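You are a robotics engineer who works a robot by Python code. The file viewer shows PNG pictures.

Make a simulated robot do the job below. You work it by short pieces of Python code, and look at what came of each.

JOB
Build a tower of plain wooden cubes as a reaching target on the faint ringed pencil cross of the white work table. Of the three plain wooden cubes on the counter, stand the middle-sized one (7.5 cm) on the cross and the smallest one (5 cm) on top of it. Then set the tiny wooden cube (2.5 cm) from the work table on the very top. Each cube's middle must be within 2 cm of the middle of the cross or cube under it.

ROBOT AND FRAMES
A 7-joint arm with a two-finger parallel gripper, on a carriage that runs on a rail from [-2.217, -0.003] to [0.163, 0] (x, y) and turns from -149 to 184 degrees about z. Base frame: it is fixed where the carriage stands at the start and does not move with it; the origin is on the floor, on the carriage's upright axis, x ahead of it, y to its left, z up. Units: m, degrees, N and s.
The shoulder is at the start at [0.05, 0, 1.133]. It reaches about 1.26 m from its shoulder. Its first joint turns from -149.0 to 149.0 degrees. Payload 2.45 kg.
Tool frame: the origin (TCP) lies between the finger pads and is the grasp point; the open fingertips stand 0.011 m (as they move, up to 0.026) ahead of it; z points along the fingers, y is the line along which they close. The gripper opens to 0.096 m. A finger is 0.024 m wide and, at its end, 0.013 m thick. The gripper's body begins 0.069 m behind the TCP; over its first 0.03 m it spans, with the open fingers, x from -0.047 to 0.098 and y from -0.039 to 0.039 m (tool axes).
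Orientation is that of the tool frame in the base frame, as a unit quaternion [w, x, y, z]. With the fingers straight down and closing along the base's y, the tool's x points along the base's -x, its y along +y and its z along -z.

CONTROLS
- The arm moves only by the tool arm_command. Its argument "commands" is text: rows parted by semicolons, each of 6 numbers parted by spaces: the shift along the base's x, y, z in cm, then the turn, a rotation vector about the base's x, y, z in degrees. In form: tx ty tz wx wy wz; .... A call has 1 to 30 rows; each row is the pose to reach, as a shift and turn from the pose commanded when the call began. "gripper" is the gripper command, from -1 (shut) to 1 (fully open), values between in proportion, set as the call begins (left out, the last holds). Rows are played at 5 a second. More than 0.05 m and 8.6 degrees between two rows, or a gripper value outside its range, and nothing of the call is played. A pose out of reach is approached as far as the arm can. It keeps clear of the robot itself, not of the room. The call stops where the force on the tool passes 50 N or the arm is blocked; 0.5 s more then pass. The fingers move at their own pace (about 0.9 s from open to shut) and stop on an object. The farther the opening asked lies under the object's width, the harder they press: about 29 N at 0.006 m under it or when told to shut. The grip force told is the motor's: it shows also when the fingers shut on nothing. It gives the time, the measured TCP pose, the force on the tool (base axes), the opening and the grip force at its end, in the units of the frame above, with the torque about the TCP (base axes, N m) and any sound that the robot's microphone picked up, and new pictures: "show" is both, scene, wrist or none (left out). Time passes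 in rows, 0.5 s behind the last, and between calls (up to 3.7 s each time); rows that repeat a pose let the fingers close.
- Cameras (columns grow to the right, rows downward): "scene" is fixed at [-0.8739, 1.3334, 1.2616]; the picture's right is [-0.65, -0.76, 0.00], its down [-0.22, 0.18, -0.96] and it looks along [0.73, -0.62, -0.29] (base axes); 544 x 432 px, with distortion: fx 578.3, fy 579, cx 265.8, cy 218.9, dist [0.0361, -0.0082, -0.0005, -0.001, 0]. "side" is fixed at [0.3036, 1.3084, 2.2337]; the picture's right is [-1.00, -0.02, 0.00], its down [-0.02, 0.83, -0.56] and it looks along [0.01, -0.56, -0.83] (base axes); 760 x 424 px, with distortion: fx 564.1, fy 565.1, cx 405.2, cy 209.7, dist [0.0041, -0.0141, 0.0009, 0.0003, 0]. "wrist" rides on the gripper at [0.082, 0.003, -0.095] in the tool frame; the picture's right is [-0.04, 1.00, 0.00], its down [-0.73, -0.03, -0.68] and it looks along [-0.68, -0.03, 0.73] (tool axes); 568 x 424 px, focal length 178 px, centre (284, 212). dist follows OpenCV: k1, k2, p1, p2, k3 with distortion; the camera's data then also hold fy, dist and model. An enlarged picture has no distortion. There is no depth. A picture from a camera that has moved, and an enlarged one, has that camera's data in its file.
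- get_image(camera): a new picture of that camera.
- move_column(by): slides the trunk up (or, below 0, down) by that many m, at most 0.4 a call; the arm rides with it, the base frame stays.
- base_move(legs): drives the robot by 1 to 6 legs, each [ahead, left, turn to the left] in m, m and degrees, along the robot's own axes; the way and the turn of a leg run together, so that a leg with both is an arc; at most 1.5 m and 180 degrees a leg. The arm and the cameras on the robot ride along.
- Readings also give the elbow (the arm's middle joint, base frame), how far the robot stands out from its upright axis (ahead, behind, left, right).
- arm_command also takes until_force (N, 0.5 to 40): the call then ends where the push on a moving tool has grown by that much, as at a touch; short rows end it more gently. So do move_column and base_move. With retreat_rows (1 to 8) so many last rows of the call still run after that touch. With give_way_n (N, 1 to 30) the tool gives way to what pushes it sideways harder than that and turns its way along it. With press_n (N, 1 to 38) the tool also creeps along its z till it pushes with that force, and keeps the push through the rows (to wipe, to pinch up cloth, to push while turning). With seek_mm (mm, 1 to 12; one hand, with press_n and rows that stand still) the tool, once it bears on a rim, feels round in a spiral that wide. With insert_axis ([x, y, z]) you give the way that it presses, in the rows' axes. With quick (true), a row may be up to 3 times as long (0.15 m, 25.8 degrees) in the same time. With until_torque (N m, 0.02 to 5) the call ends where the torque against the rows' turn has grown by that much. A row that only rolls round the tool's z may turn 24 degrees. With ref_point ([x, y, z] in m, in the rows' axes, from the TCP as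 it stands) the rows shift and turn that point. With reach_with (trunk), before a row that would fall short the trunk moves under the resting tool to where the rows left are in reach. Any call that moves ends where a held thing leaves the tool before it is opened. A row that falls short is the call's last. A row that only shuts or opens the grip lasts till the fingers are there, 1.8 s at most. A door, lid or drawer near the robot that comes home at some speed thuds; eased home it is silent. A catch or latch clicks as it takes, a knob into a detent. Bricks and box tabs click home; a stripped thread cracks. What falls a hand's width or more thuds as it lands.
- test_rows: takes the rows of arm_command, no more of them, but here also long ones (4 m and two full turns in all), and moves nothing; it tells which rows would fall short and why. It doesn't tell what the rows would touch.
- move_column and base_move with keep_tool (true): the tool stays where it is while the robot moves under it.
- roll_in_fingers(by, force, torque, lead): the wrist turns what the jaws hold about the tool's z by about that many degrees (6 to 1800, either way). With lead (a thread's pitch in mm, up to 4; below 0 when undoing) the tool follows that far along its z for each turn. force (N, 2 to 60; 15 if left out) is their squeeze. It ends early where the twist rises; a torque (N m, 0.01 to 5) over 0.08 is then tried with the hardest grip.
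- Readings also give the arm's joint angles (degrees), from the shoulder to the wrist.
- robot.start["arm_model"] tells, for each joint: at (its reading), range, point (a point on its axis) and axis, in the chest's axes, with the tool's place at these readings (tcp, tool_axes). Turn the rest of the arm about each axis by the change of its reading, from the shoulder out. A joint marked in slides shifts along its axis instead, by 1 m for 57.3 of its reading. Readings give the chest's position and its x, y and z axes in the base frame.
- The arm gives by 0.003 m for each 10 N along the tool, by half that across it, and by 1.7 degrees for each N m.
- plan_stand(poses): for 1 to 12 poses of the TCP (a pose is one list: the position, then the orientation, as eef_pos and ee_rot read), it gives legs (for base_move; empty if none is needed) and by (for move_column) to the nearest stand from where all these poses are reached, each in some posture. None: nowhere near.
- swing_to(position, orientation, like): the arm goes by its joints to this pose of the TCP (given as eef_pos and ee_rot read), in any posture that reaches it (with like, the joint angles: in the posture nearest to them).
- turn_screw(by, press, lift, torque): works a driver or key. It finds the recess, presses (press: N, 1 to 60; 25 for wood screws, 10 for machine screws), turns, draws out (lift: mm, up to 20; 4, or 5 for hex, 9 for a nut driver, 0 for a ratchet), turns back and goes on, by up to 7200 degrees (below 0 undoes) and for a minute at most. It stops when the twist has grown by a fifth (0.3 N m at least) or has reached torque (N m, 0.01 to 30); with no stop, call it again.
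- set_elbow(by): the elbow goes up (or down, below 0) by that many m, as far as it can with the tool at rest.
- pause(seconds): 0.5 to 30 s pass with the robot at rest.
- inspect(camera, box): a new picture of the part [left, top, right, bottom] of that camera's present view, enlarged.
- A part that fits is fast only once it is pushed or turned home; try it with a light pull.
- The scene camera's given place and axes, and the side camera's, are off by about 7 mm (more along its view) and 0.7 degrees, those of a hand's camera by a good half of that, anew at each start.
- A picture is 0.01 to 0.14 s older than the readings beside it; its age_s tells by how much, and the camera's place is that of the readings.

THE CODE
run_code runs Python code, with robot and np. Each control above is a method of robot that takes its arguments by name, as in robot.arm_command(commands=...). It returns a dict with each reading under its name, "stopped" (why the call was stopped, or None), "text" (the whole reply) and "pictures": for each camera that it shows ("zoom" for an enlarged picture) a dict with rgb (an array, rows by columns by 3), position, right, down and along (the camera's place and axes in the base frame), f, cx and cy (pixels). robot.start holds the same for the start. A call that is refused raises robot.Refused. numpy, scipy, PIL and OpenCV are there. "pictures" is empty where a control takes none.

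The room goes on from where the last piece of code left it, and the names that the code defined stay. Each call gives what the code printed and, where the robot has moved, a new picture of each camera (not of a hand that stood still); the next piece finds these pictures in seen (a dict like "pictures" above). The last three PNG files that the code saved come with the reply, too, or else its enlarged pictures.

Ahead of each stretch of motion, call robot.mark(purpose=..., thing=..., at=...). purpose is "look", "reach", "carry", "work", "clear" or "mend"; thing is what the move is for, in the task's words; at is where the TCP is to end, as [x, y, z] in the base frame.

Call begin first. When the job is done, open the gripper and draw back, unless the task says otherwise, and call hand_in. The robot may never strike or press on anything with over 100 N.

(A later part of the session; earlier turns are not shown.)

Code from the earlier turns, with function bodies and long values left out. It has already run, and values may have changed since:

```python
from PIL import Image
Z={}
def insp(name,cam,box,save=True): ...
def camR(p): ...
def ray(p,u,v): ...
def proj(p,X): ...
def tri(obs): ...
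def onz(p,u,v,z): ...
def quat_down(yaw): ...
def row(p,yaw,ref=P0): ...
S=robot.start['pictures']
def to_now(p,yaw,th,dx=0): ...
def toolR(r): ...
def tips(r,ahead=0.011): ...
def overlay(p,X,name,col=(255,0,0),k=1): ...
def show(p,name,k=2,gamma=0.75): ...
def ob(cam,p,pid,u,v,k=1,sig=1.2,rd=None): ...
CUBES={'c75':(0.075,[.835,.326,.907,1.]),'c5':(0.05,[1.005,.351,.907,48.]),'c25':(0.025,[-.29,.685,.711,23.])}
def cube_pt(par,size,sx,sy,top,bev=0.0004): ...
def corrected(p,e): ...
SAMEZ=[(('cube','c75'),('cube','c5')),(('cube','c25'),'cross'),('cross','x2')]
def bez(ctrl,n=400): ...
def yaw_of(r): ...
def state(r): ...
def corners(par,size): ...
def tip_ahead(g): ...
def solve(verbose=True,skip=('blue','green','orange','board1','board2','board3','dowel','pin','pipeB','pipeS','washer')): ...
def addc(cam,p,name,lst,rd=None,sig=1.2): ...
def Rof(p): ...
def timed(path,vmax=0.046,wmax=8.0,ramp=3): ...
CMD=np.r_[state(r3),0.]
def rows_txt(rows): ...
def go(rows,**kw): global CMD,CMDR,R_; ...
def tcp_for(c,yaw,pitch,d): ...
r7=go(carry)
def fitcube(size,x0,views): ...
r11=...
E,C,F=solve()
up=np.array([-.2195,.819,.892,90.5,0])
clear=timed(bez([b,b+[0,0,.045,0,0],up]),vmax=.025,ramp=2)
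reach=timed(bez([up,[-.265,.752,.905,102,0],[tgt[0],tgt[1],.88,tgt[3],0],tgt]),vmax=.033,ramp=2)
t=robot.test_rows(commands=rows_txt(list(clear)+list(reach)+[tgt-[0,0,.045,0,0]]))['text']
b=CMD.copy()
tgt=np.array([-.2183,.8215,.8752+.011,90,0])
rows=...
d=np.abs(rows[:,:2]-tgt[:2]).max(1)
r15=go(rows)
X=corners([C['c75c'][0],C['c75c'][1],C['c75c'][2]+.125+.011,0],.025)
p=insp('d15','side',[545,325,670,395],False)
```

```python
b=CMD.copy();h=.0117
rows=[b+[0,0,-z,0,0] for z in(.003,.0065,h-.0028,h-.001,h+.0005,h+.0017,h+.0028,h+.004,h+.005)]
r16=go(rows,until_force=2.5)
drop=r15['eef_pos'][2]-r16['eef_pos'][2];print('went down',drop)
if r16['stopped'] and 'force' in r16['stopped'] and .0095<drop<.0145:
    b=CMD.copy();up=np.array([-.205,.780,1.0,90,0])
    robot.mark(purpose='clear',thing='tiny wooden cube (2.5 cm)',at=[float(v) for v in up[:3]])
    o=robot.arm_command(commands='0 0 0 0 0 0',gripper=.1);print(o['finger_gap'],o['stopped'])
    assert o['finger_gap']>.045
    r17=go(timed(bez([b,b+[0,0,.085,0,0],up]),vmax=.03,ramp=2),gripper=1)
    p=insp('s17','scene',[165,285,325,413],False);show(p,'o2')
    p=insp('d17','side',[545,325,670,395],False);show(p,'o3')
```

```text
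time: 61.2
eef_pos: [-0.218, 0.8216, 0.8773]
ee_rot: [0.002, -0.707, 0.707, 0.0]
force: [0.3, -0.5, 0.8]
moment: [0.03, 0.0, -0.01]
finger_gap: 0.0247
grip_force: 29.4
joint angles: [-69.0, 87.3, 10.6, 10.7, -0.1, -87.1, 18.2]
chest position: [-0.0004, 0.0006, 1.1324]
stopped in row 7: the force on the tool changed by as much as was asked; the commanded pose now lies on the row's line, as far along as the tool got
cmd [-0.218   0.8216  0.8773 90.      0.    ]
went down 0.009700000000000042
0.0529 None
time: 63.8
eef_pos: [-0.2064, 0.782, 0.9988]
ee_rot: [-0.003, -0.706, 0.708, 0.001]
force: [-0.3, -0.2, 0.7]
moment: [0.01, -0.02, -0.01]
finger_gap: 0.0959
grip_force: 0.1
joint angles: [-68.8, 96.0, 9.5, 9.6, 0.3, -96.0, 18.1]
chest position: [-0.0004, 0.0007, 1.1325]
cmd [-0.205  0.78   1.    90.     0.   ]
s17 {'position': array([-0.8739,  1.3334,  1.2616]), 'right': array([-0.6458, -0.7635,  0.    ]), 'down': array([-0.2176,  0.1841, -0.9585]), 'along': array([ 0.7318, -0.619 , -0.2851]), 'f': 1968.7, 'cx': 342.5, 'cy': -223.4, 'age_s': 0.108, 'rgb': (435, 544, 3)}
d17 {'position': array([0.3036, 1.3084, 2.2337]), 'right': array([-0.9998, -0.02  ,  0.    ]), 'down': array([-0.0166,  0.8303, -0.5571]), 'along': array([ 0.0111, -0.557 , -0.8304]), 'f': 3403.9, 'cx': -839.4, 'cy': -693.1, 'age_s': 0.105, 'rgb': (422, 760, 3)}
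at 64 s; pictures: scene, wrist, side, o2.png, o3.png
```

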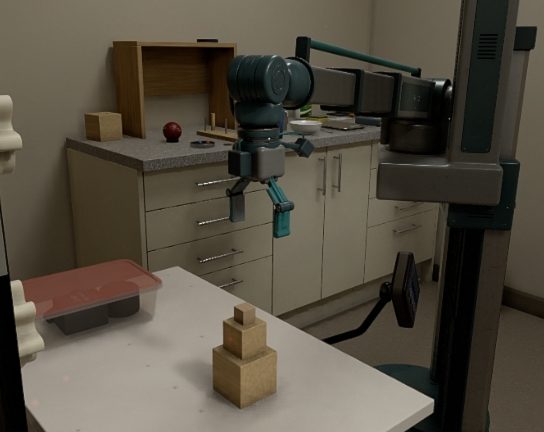

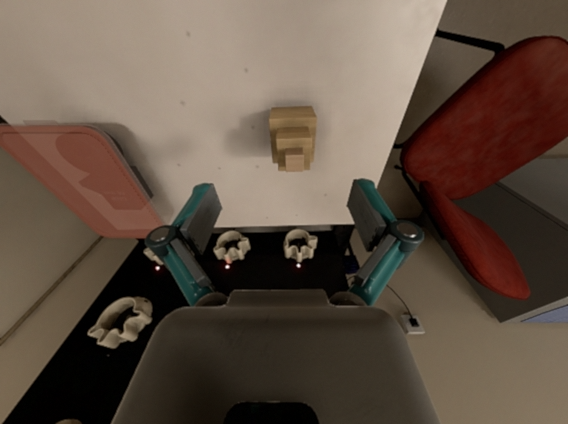

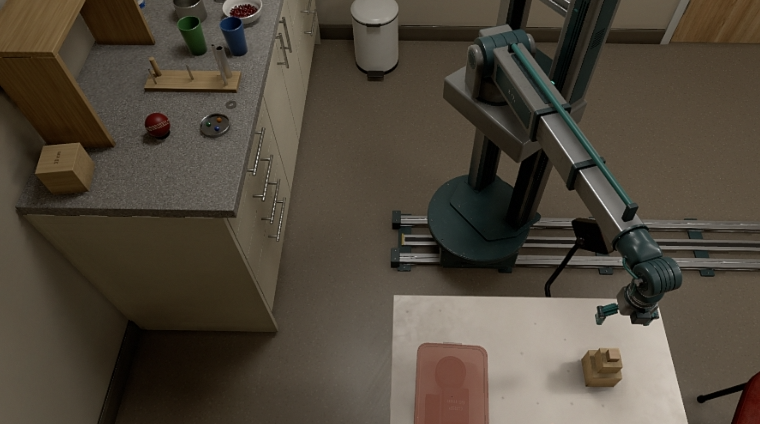

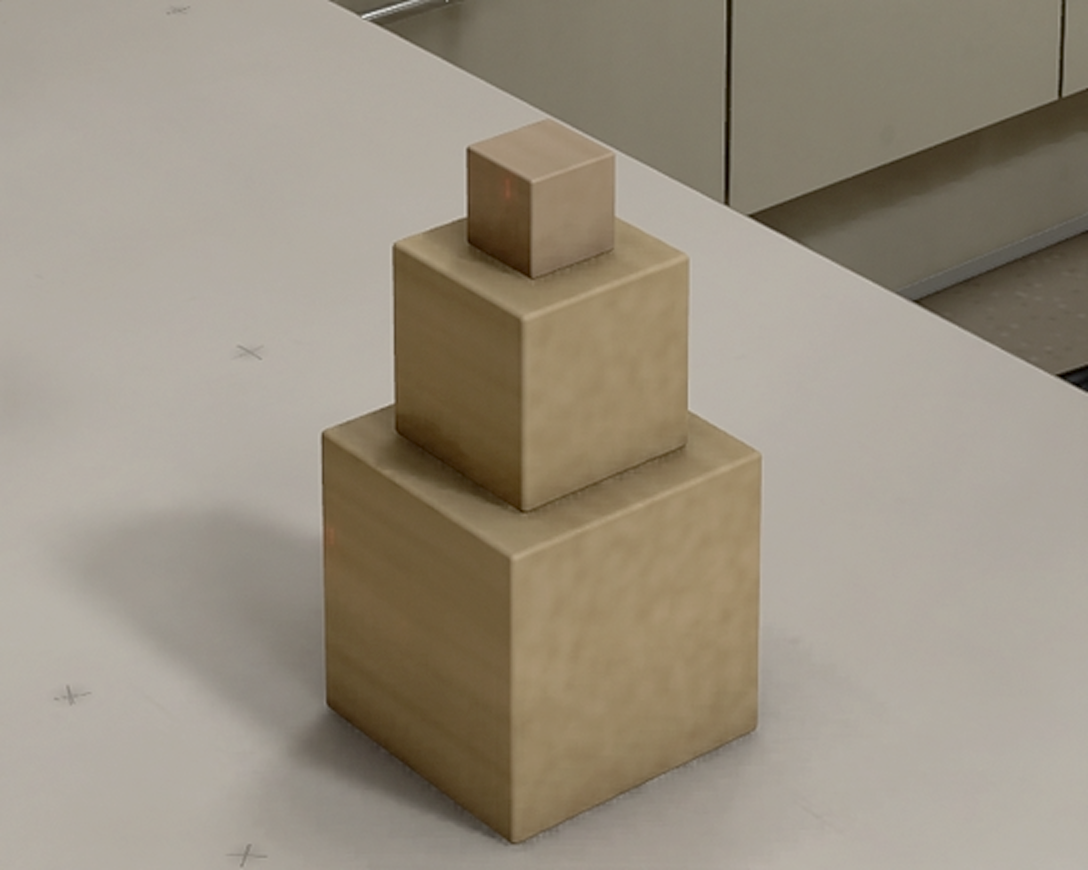

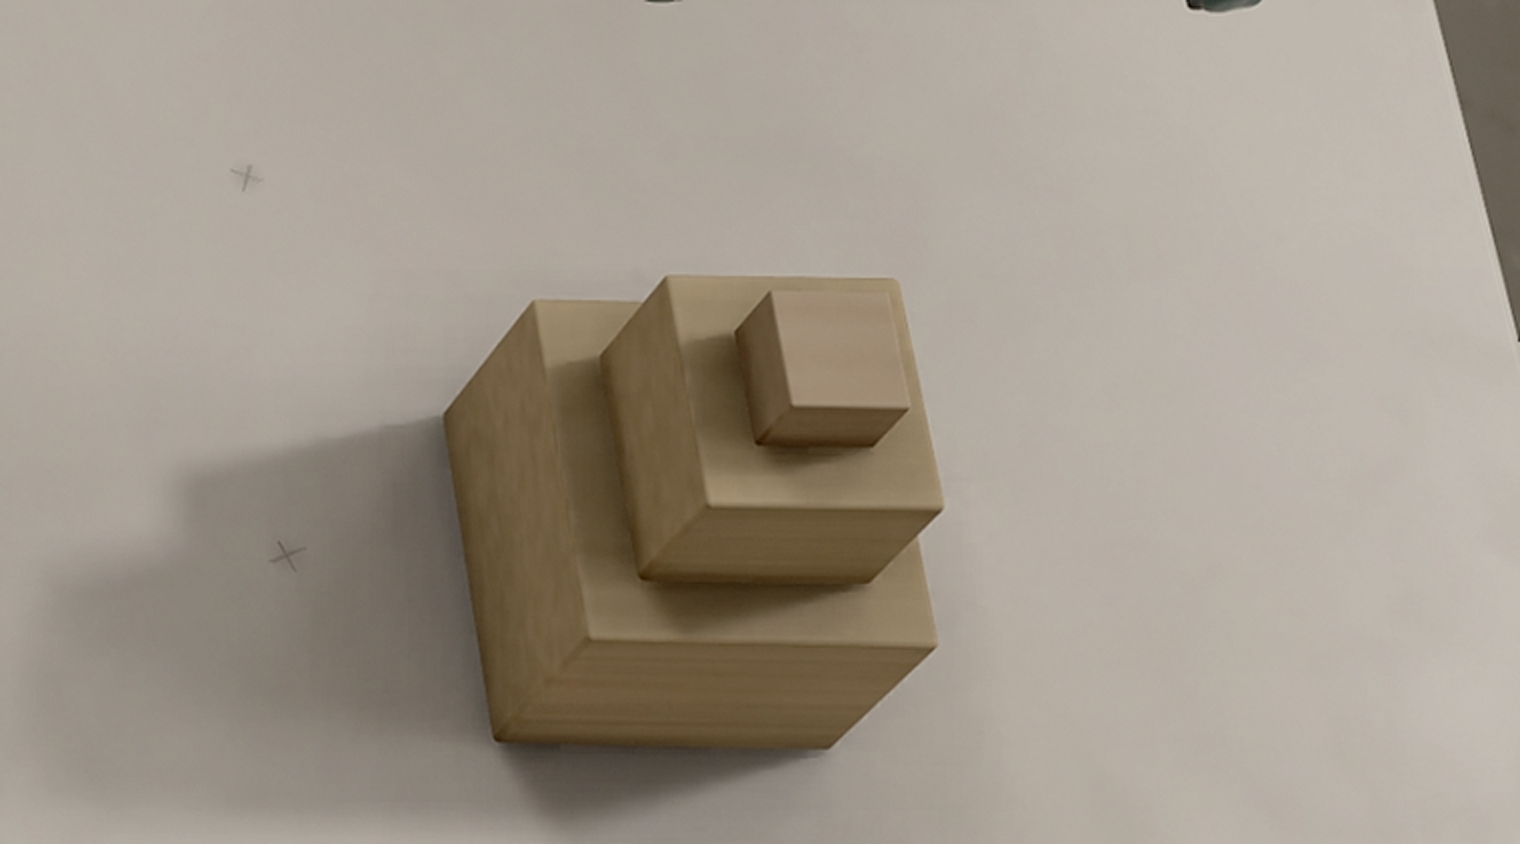

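```python
a=fitcube(.075,[-.22,.82,.72,0],[('scene',Z['s17'],[(1,1,1,322,433),(-1,1,1,512,558),(-1,-1,1,762,454),(1,1,0,327,705),(-1,1,0,513,843),(-1,-1,0,757,728)]),('side',Z['d17'],[(1,-1,1,534,300),(1,1,1,589,638),(-1,1,1,937,645),(1,-1,0,443,414),(1,1,0,495,742),(-1,1,0,829,749)])])
b_=fitcube(.05,[-.22,.82,.79,0],[('scene',Z['s17'],[(1,1,1,393,244),(-1,1,1,523,318),(-1,-1,1,689,257),(1,1,0,396,431),(-1,1,0,524,513),(-1,-1,0,687,444)]),('side',Z['d17'],[(1,-1,1,667,276),(-1,-1,1,897,279),(1,1,1,708,505),(-1,1,1,943,509),(1,1,0,641,579),(-1,1,0,868,583)])])
c_=fitcube(.025,[-.22,.82,.84,0],[('scene',Z['s17'],[(1,1,1,467,148),(-1,1,1,532,181),(-1,-1,1,615,153),(1,-1,1,550,119),(1,1,0,468,242),(-1,1,0,532,278),(-1,-1,0,614,249)]),('side',Z['d17'],[(1,-1,1,771,291),(-1,-1,1,888,293),(1,1,1,792,405),(-1,1,1,910,407),(1,1,0,757,444),(-1,1,0,873,447)])])
print('offsets mm',((a[:3]-F['cross'])*1000).round(1),((b_[:3]-a[:3])*1000).round(1),((c_[:3]-b_[:3])*1000).round(1))
for cam,n in(('scene','o1'),('side','o2')):
    A=S[cam]['rgb'].astype(float);B=seen[cam]['rgb'].astype(float)
    B*=np.median(A/np.maximum(B,1));Image.fromarray(np.clip(np.abs(A-B)*4,0,255).astype(np.uint8)).save(n+'.png')
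p=insp('w17','wrist',[100,0,440,255],False);show(p,'o3',gamma=1)
```

```text
[-0.2201  0.8218  0.7196 -0.1896] rms px 0.43
[-0.22    0.8215  0.7946  0.2209] rms px 0.47
[-0.2198  0.8212  0.8448 -0.1112] rms px 0.24
offsets mm [-0.2  0.3  0.1] [ 0.2 -0.3 75.1] [ 0.1 -0.2 50.1]
w17 {'position': array([-0.2088,  0.6991,  1.0945]), 'right': array([-0.9991,  0.0423,  0.0055]), 'down': array([0.0349, 0.7347, 0.6774]), 'along': array([ 0.0245,  0.6771, -0.7356]), 'f': 296.2, 'cx': 307.3, 'cy': 352.5, 'age_s': 0.121, 'rgb': (424, 568, 3)}
at 64 s; pictures: o1.png, o2.png, o3.png
```

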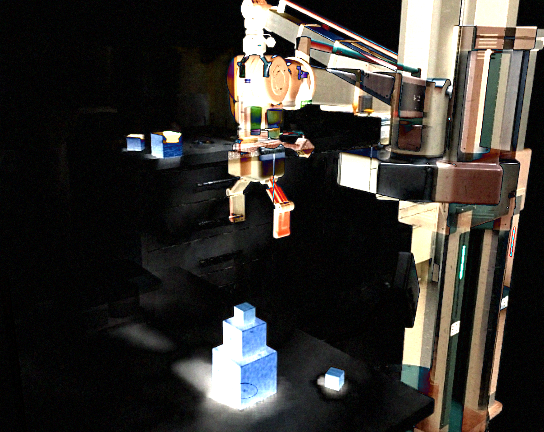

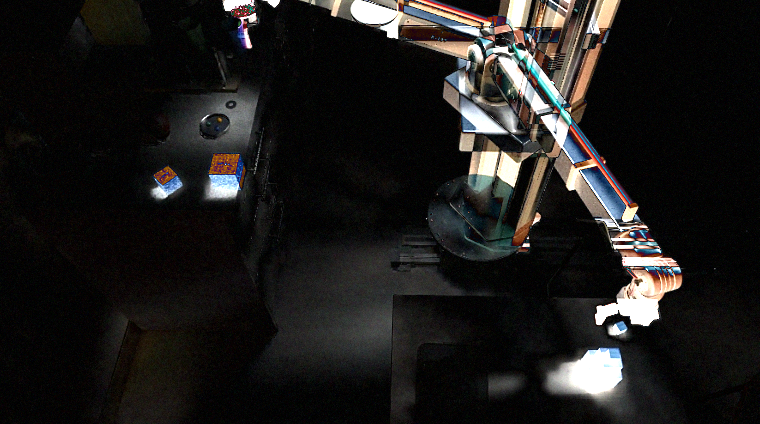

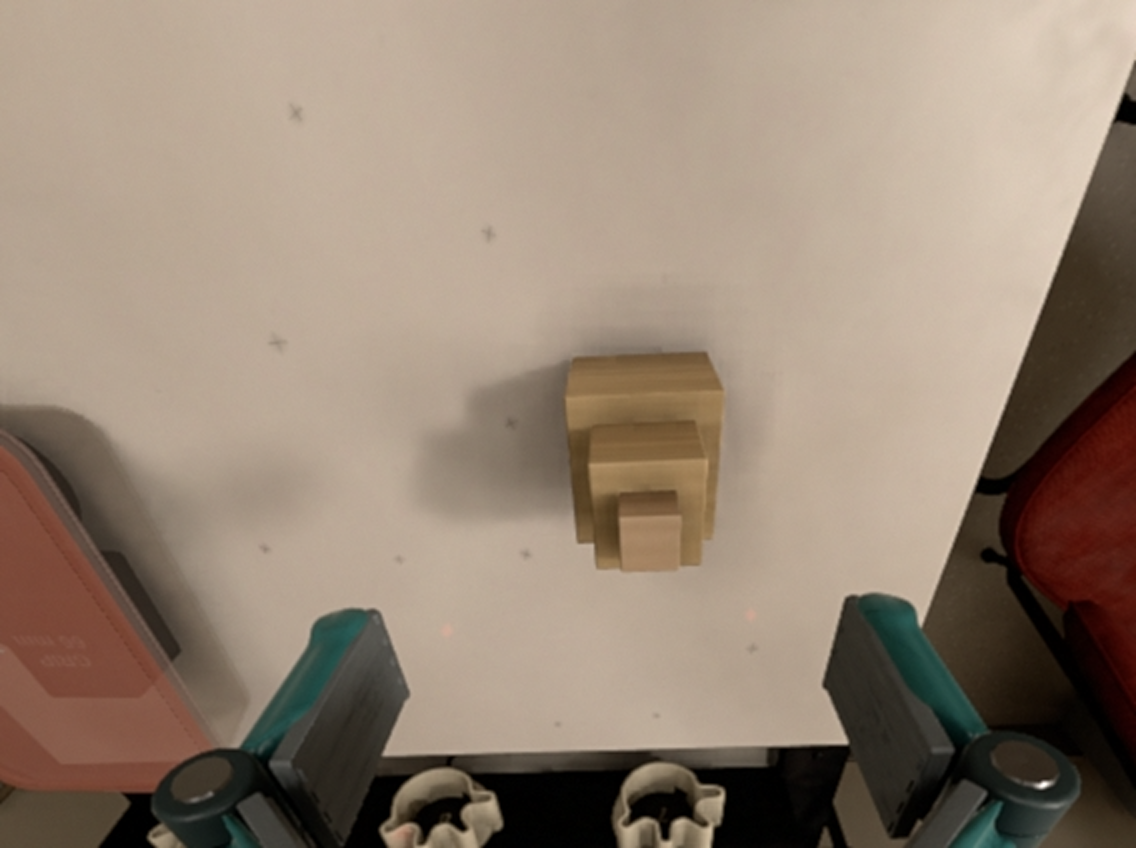

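Request:
hand_in()

```text
Handed in.
```

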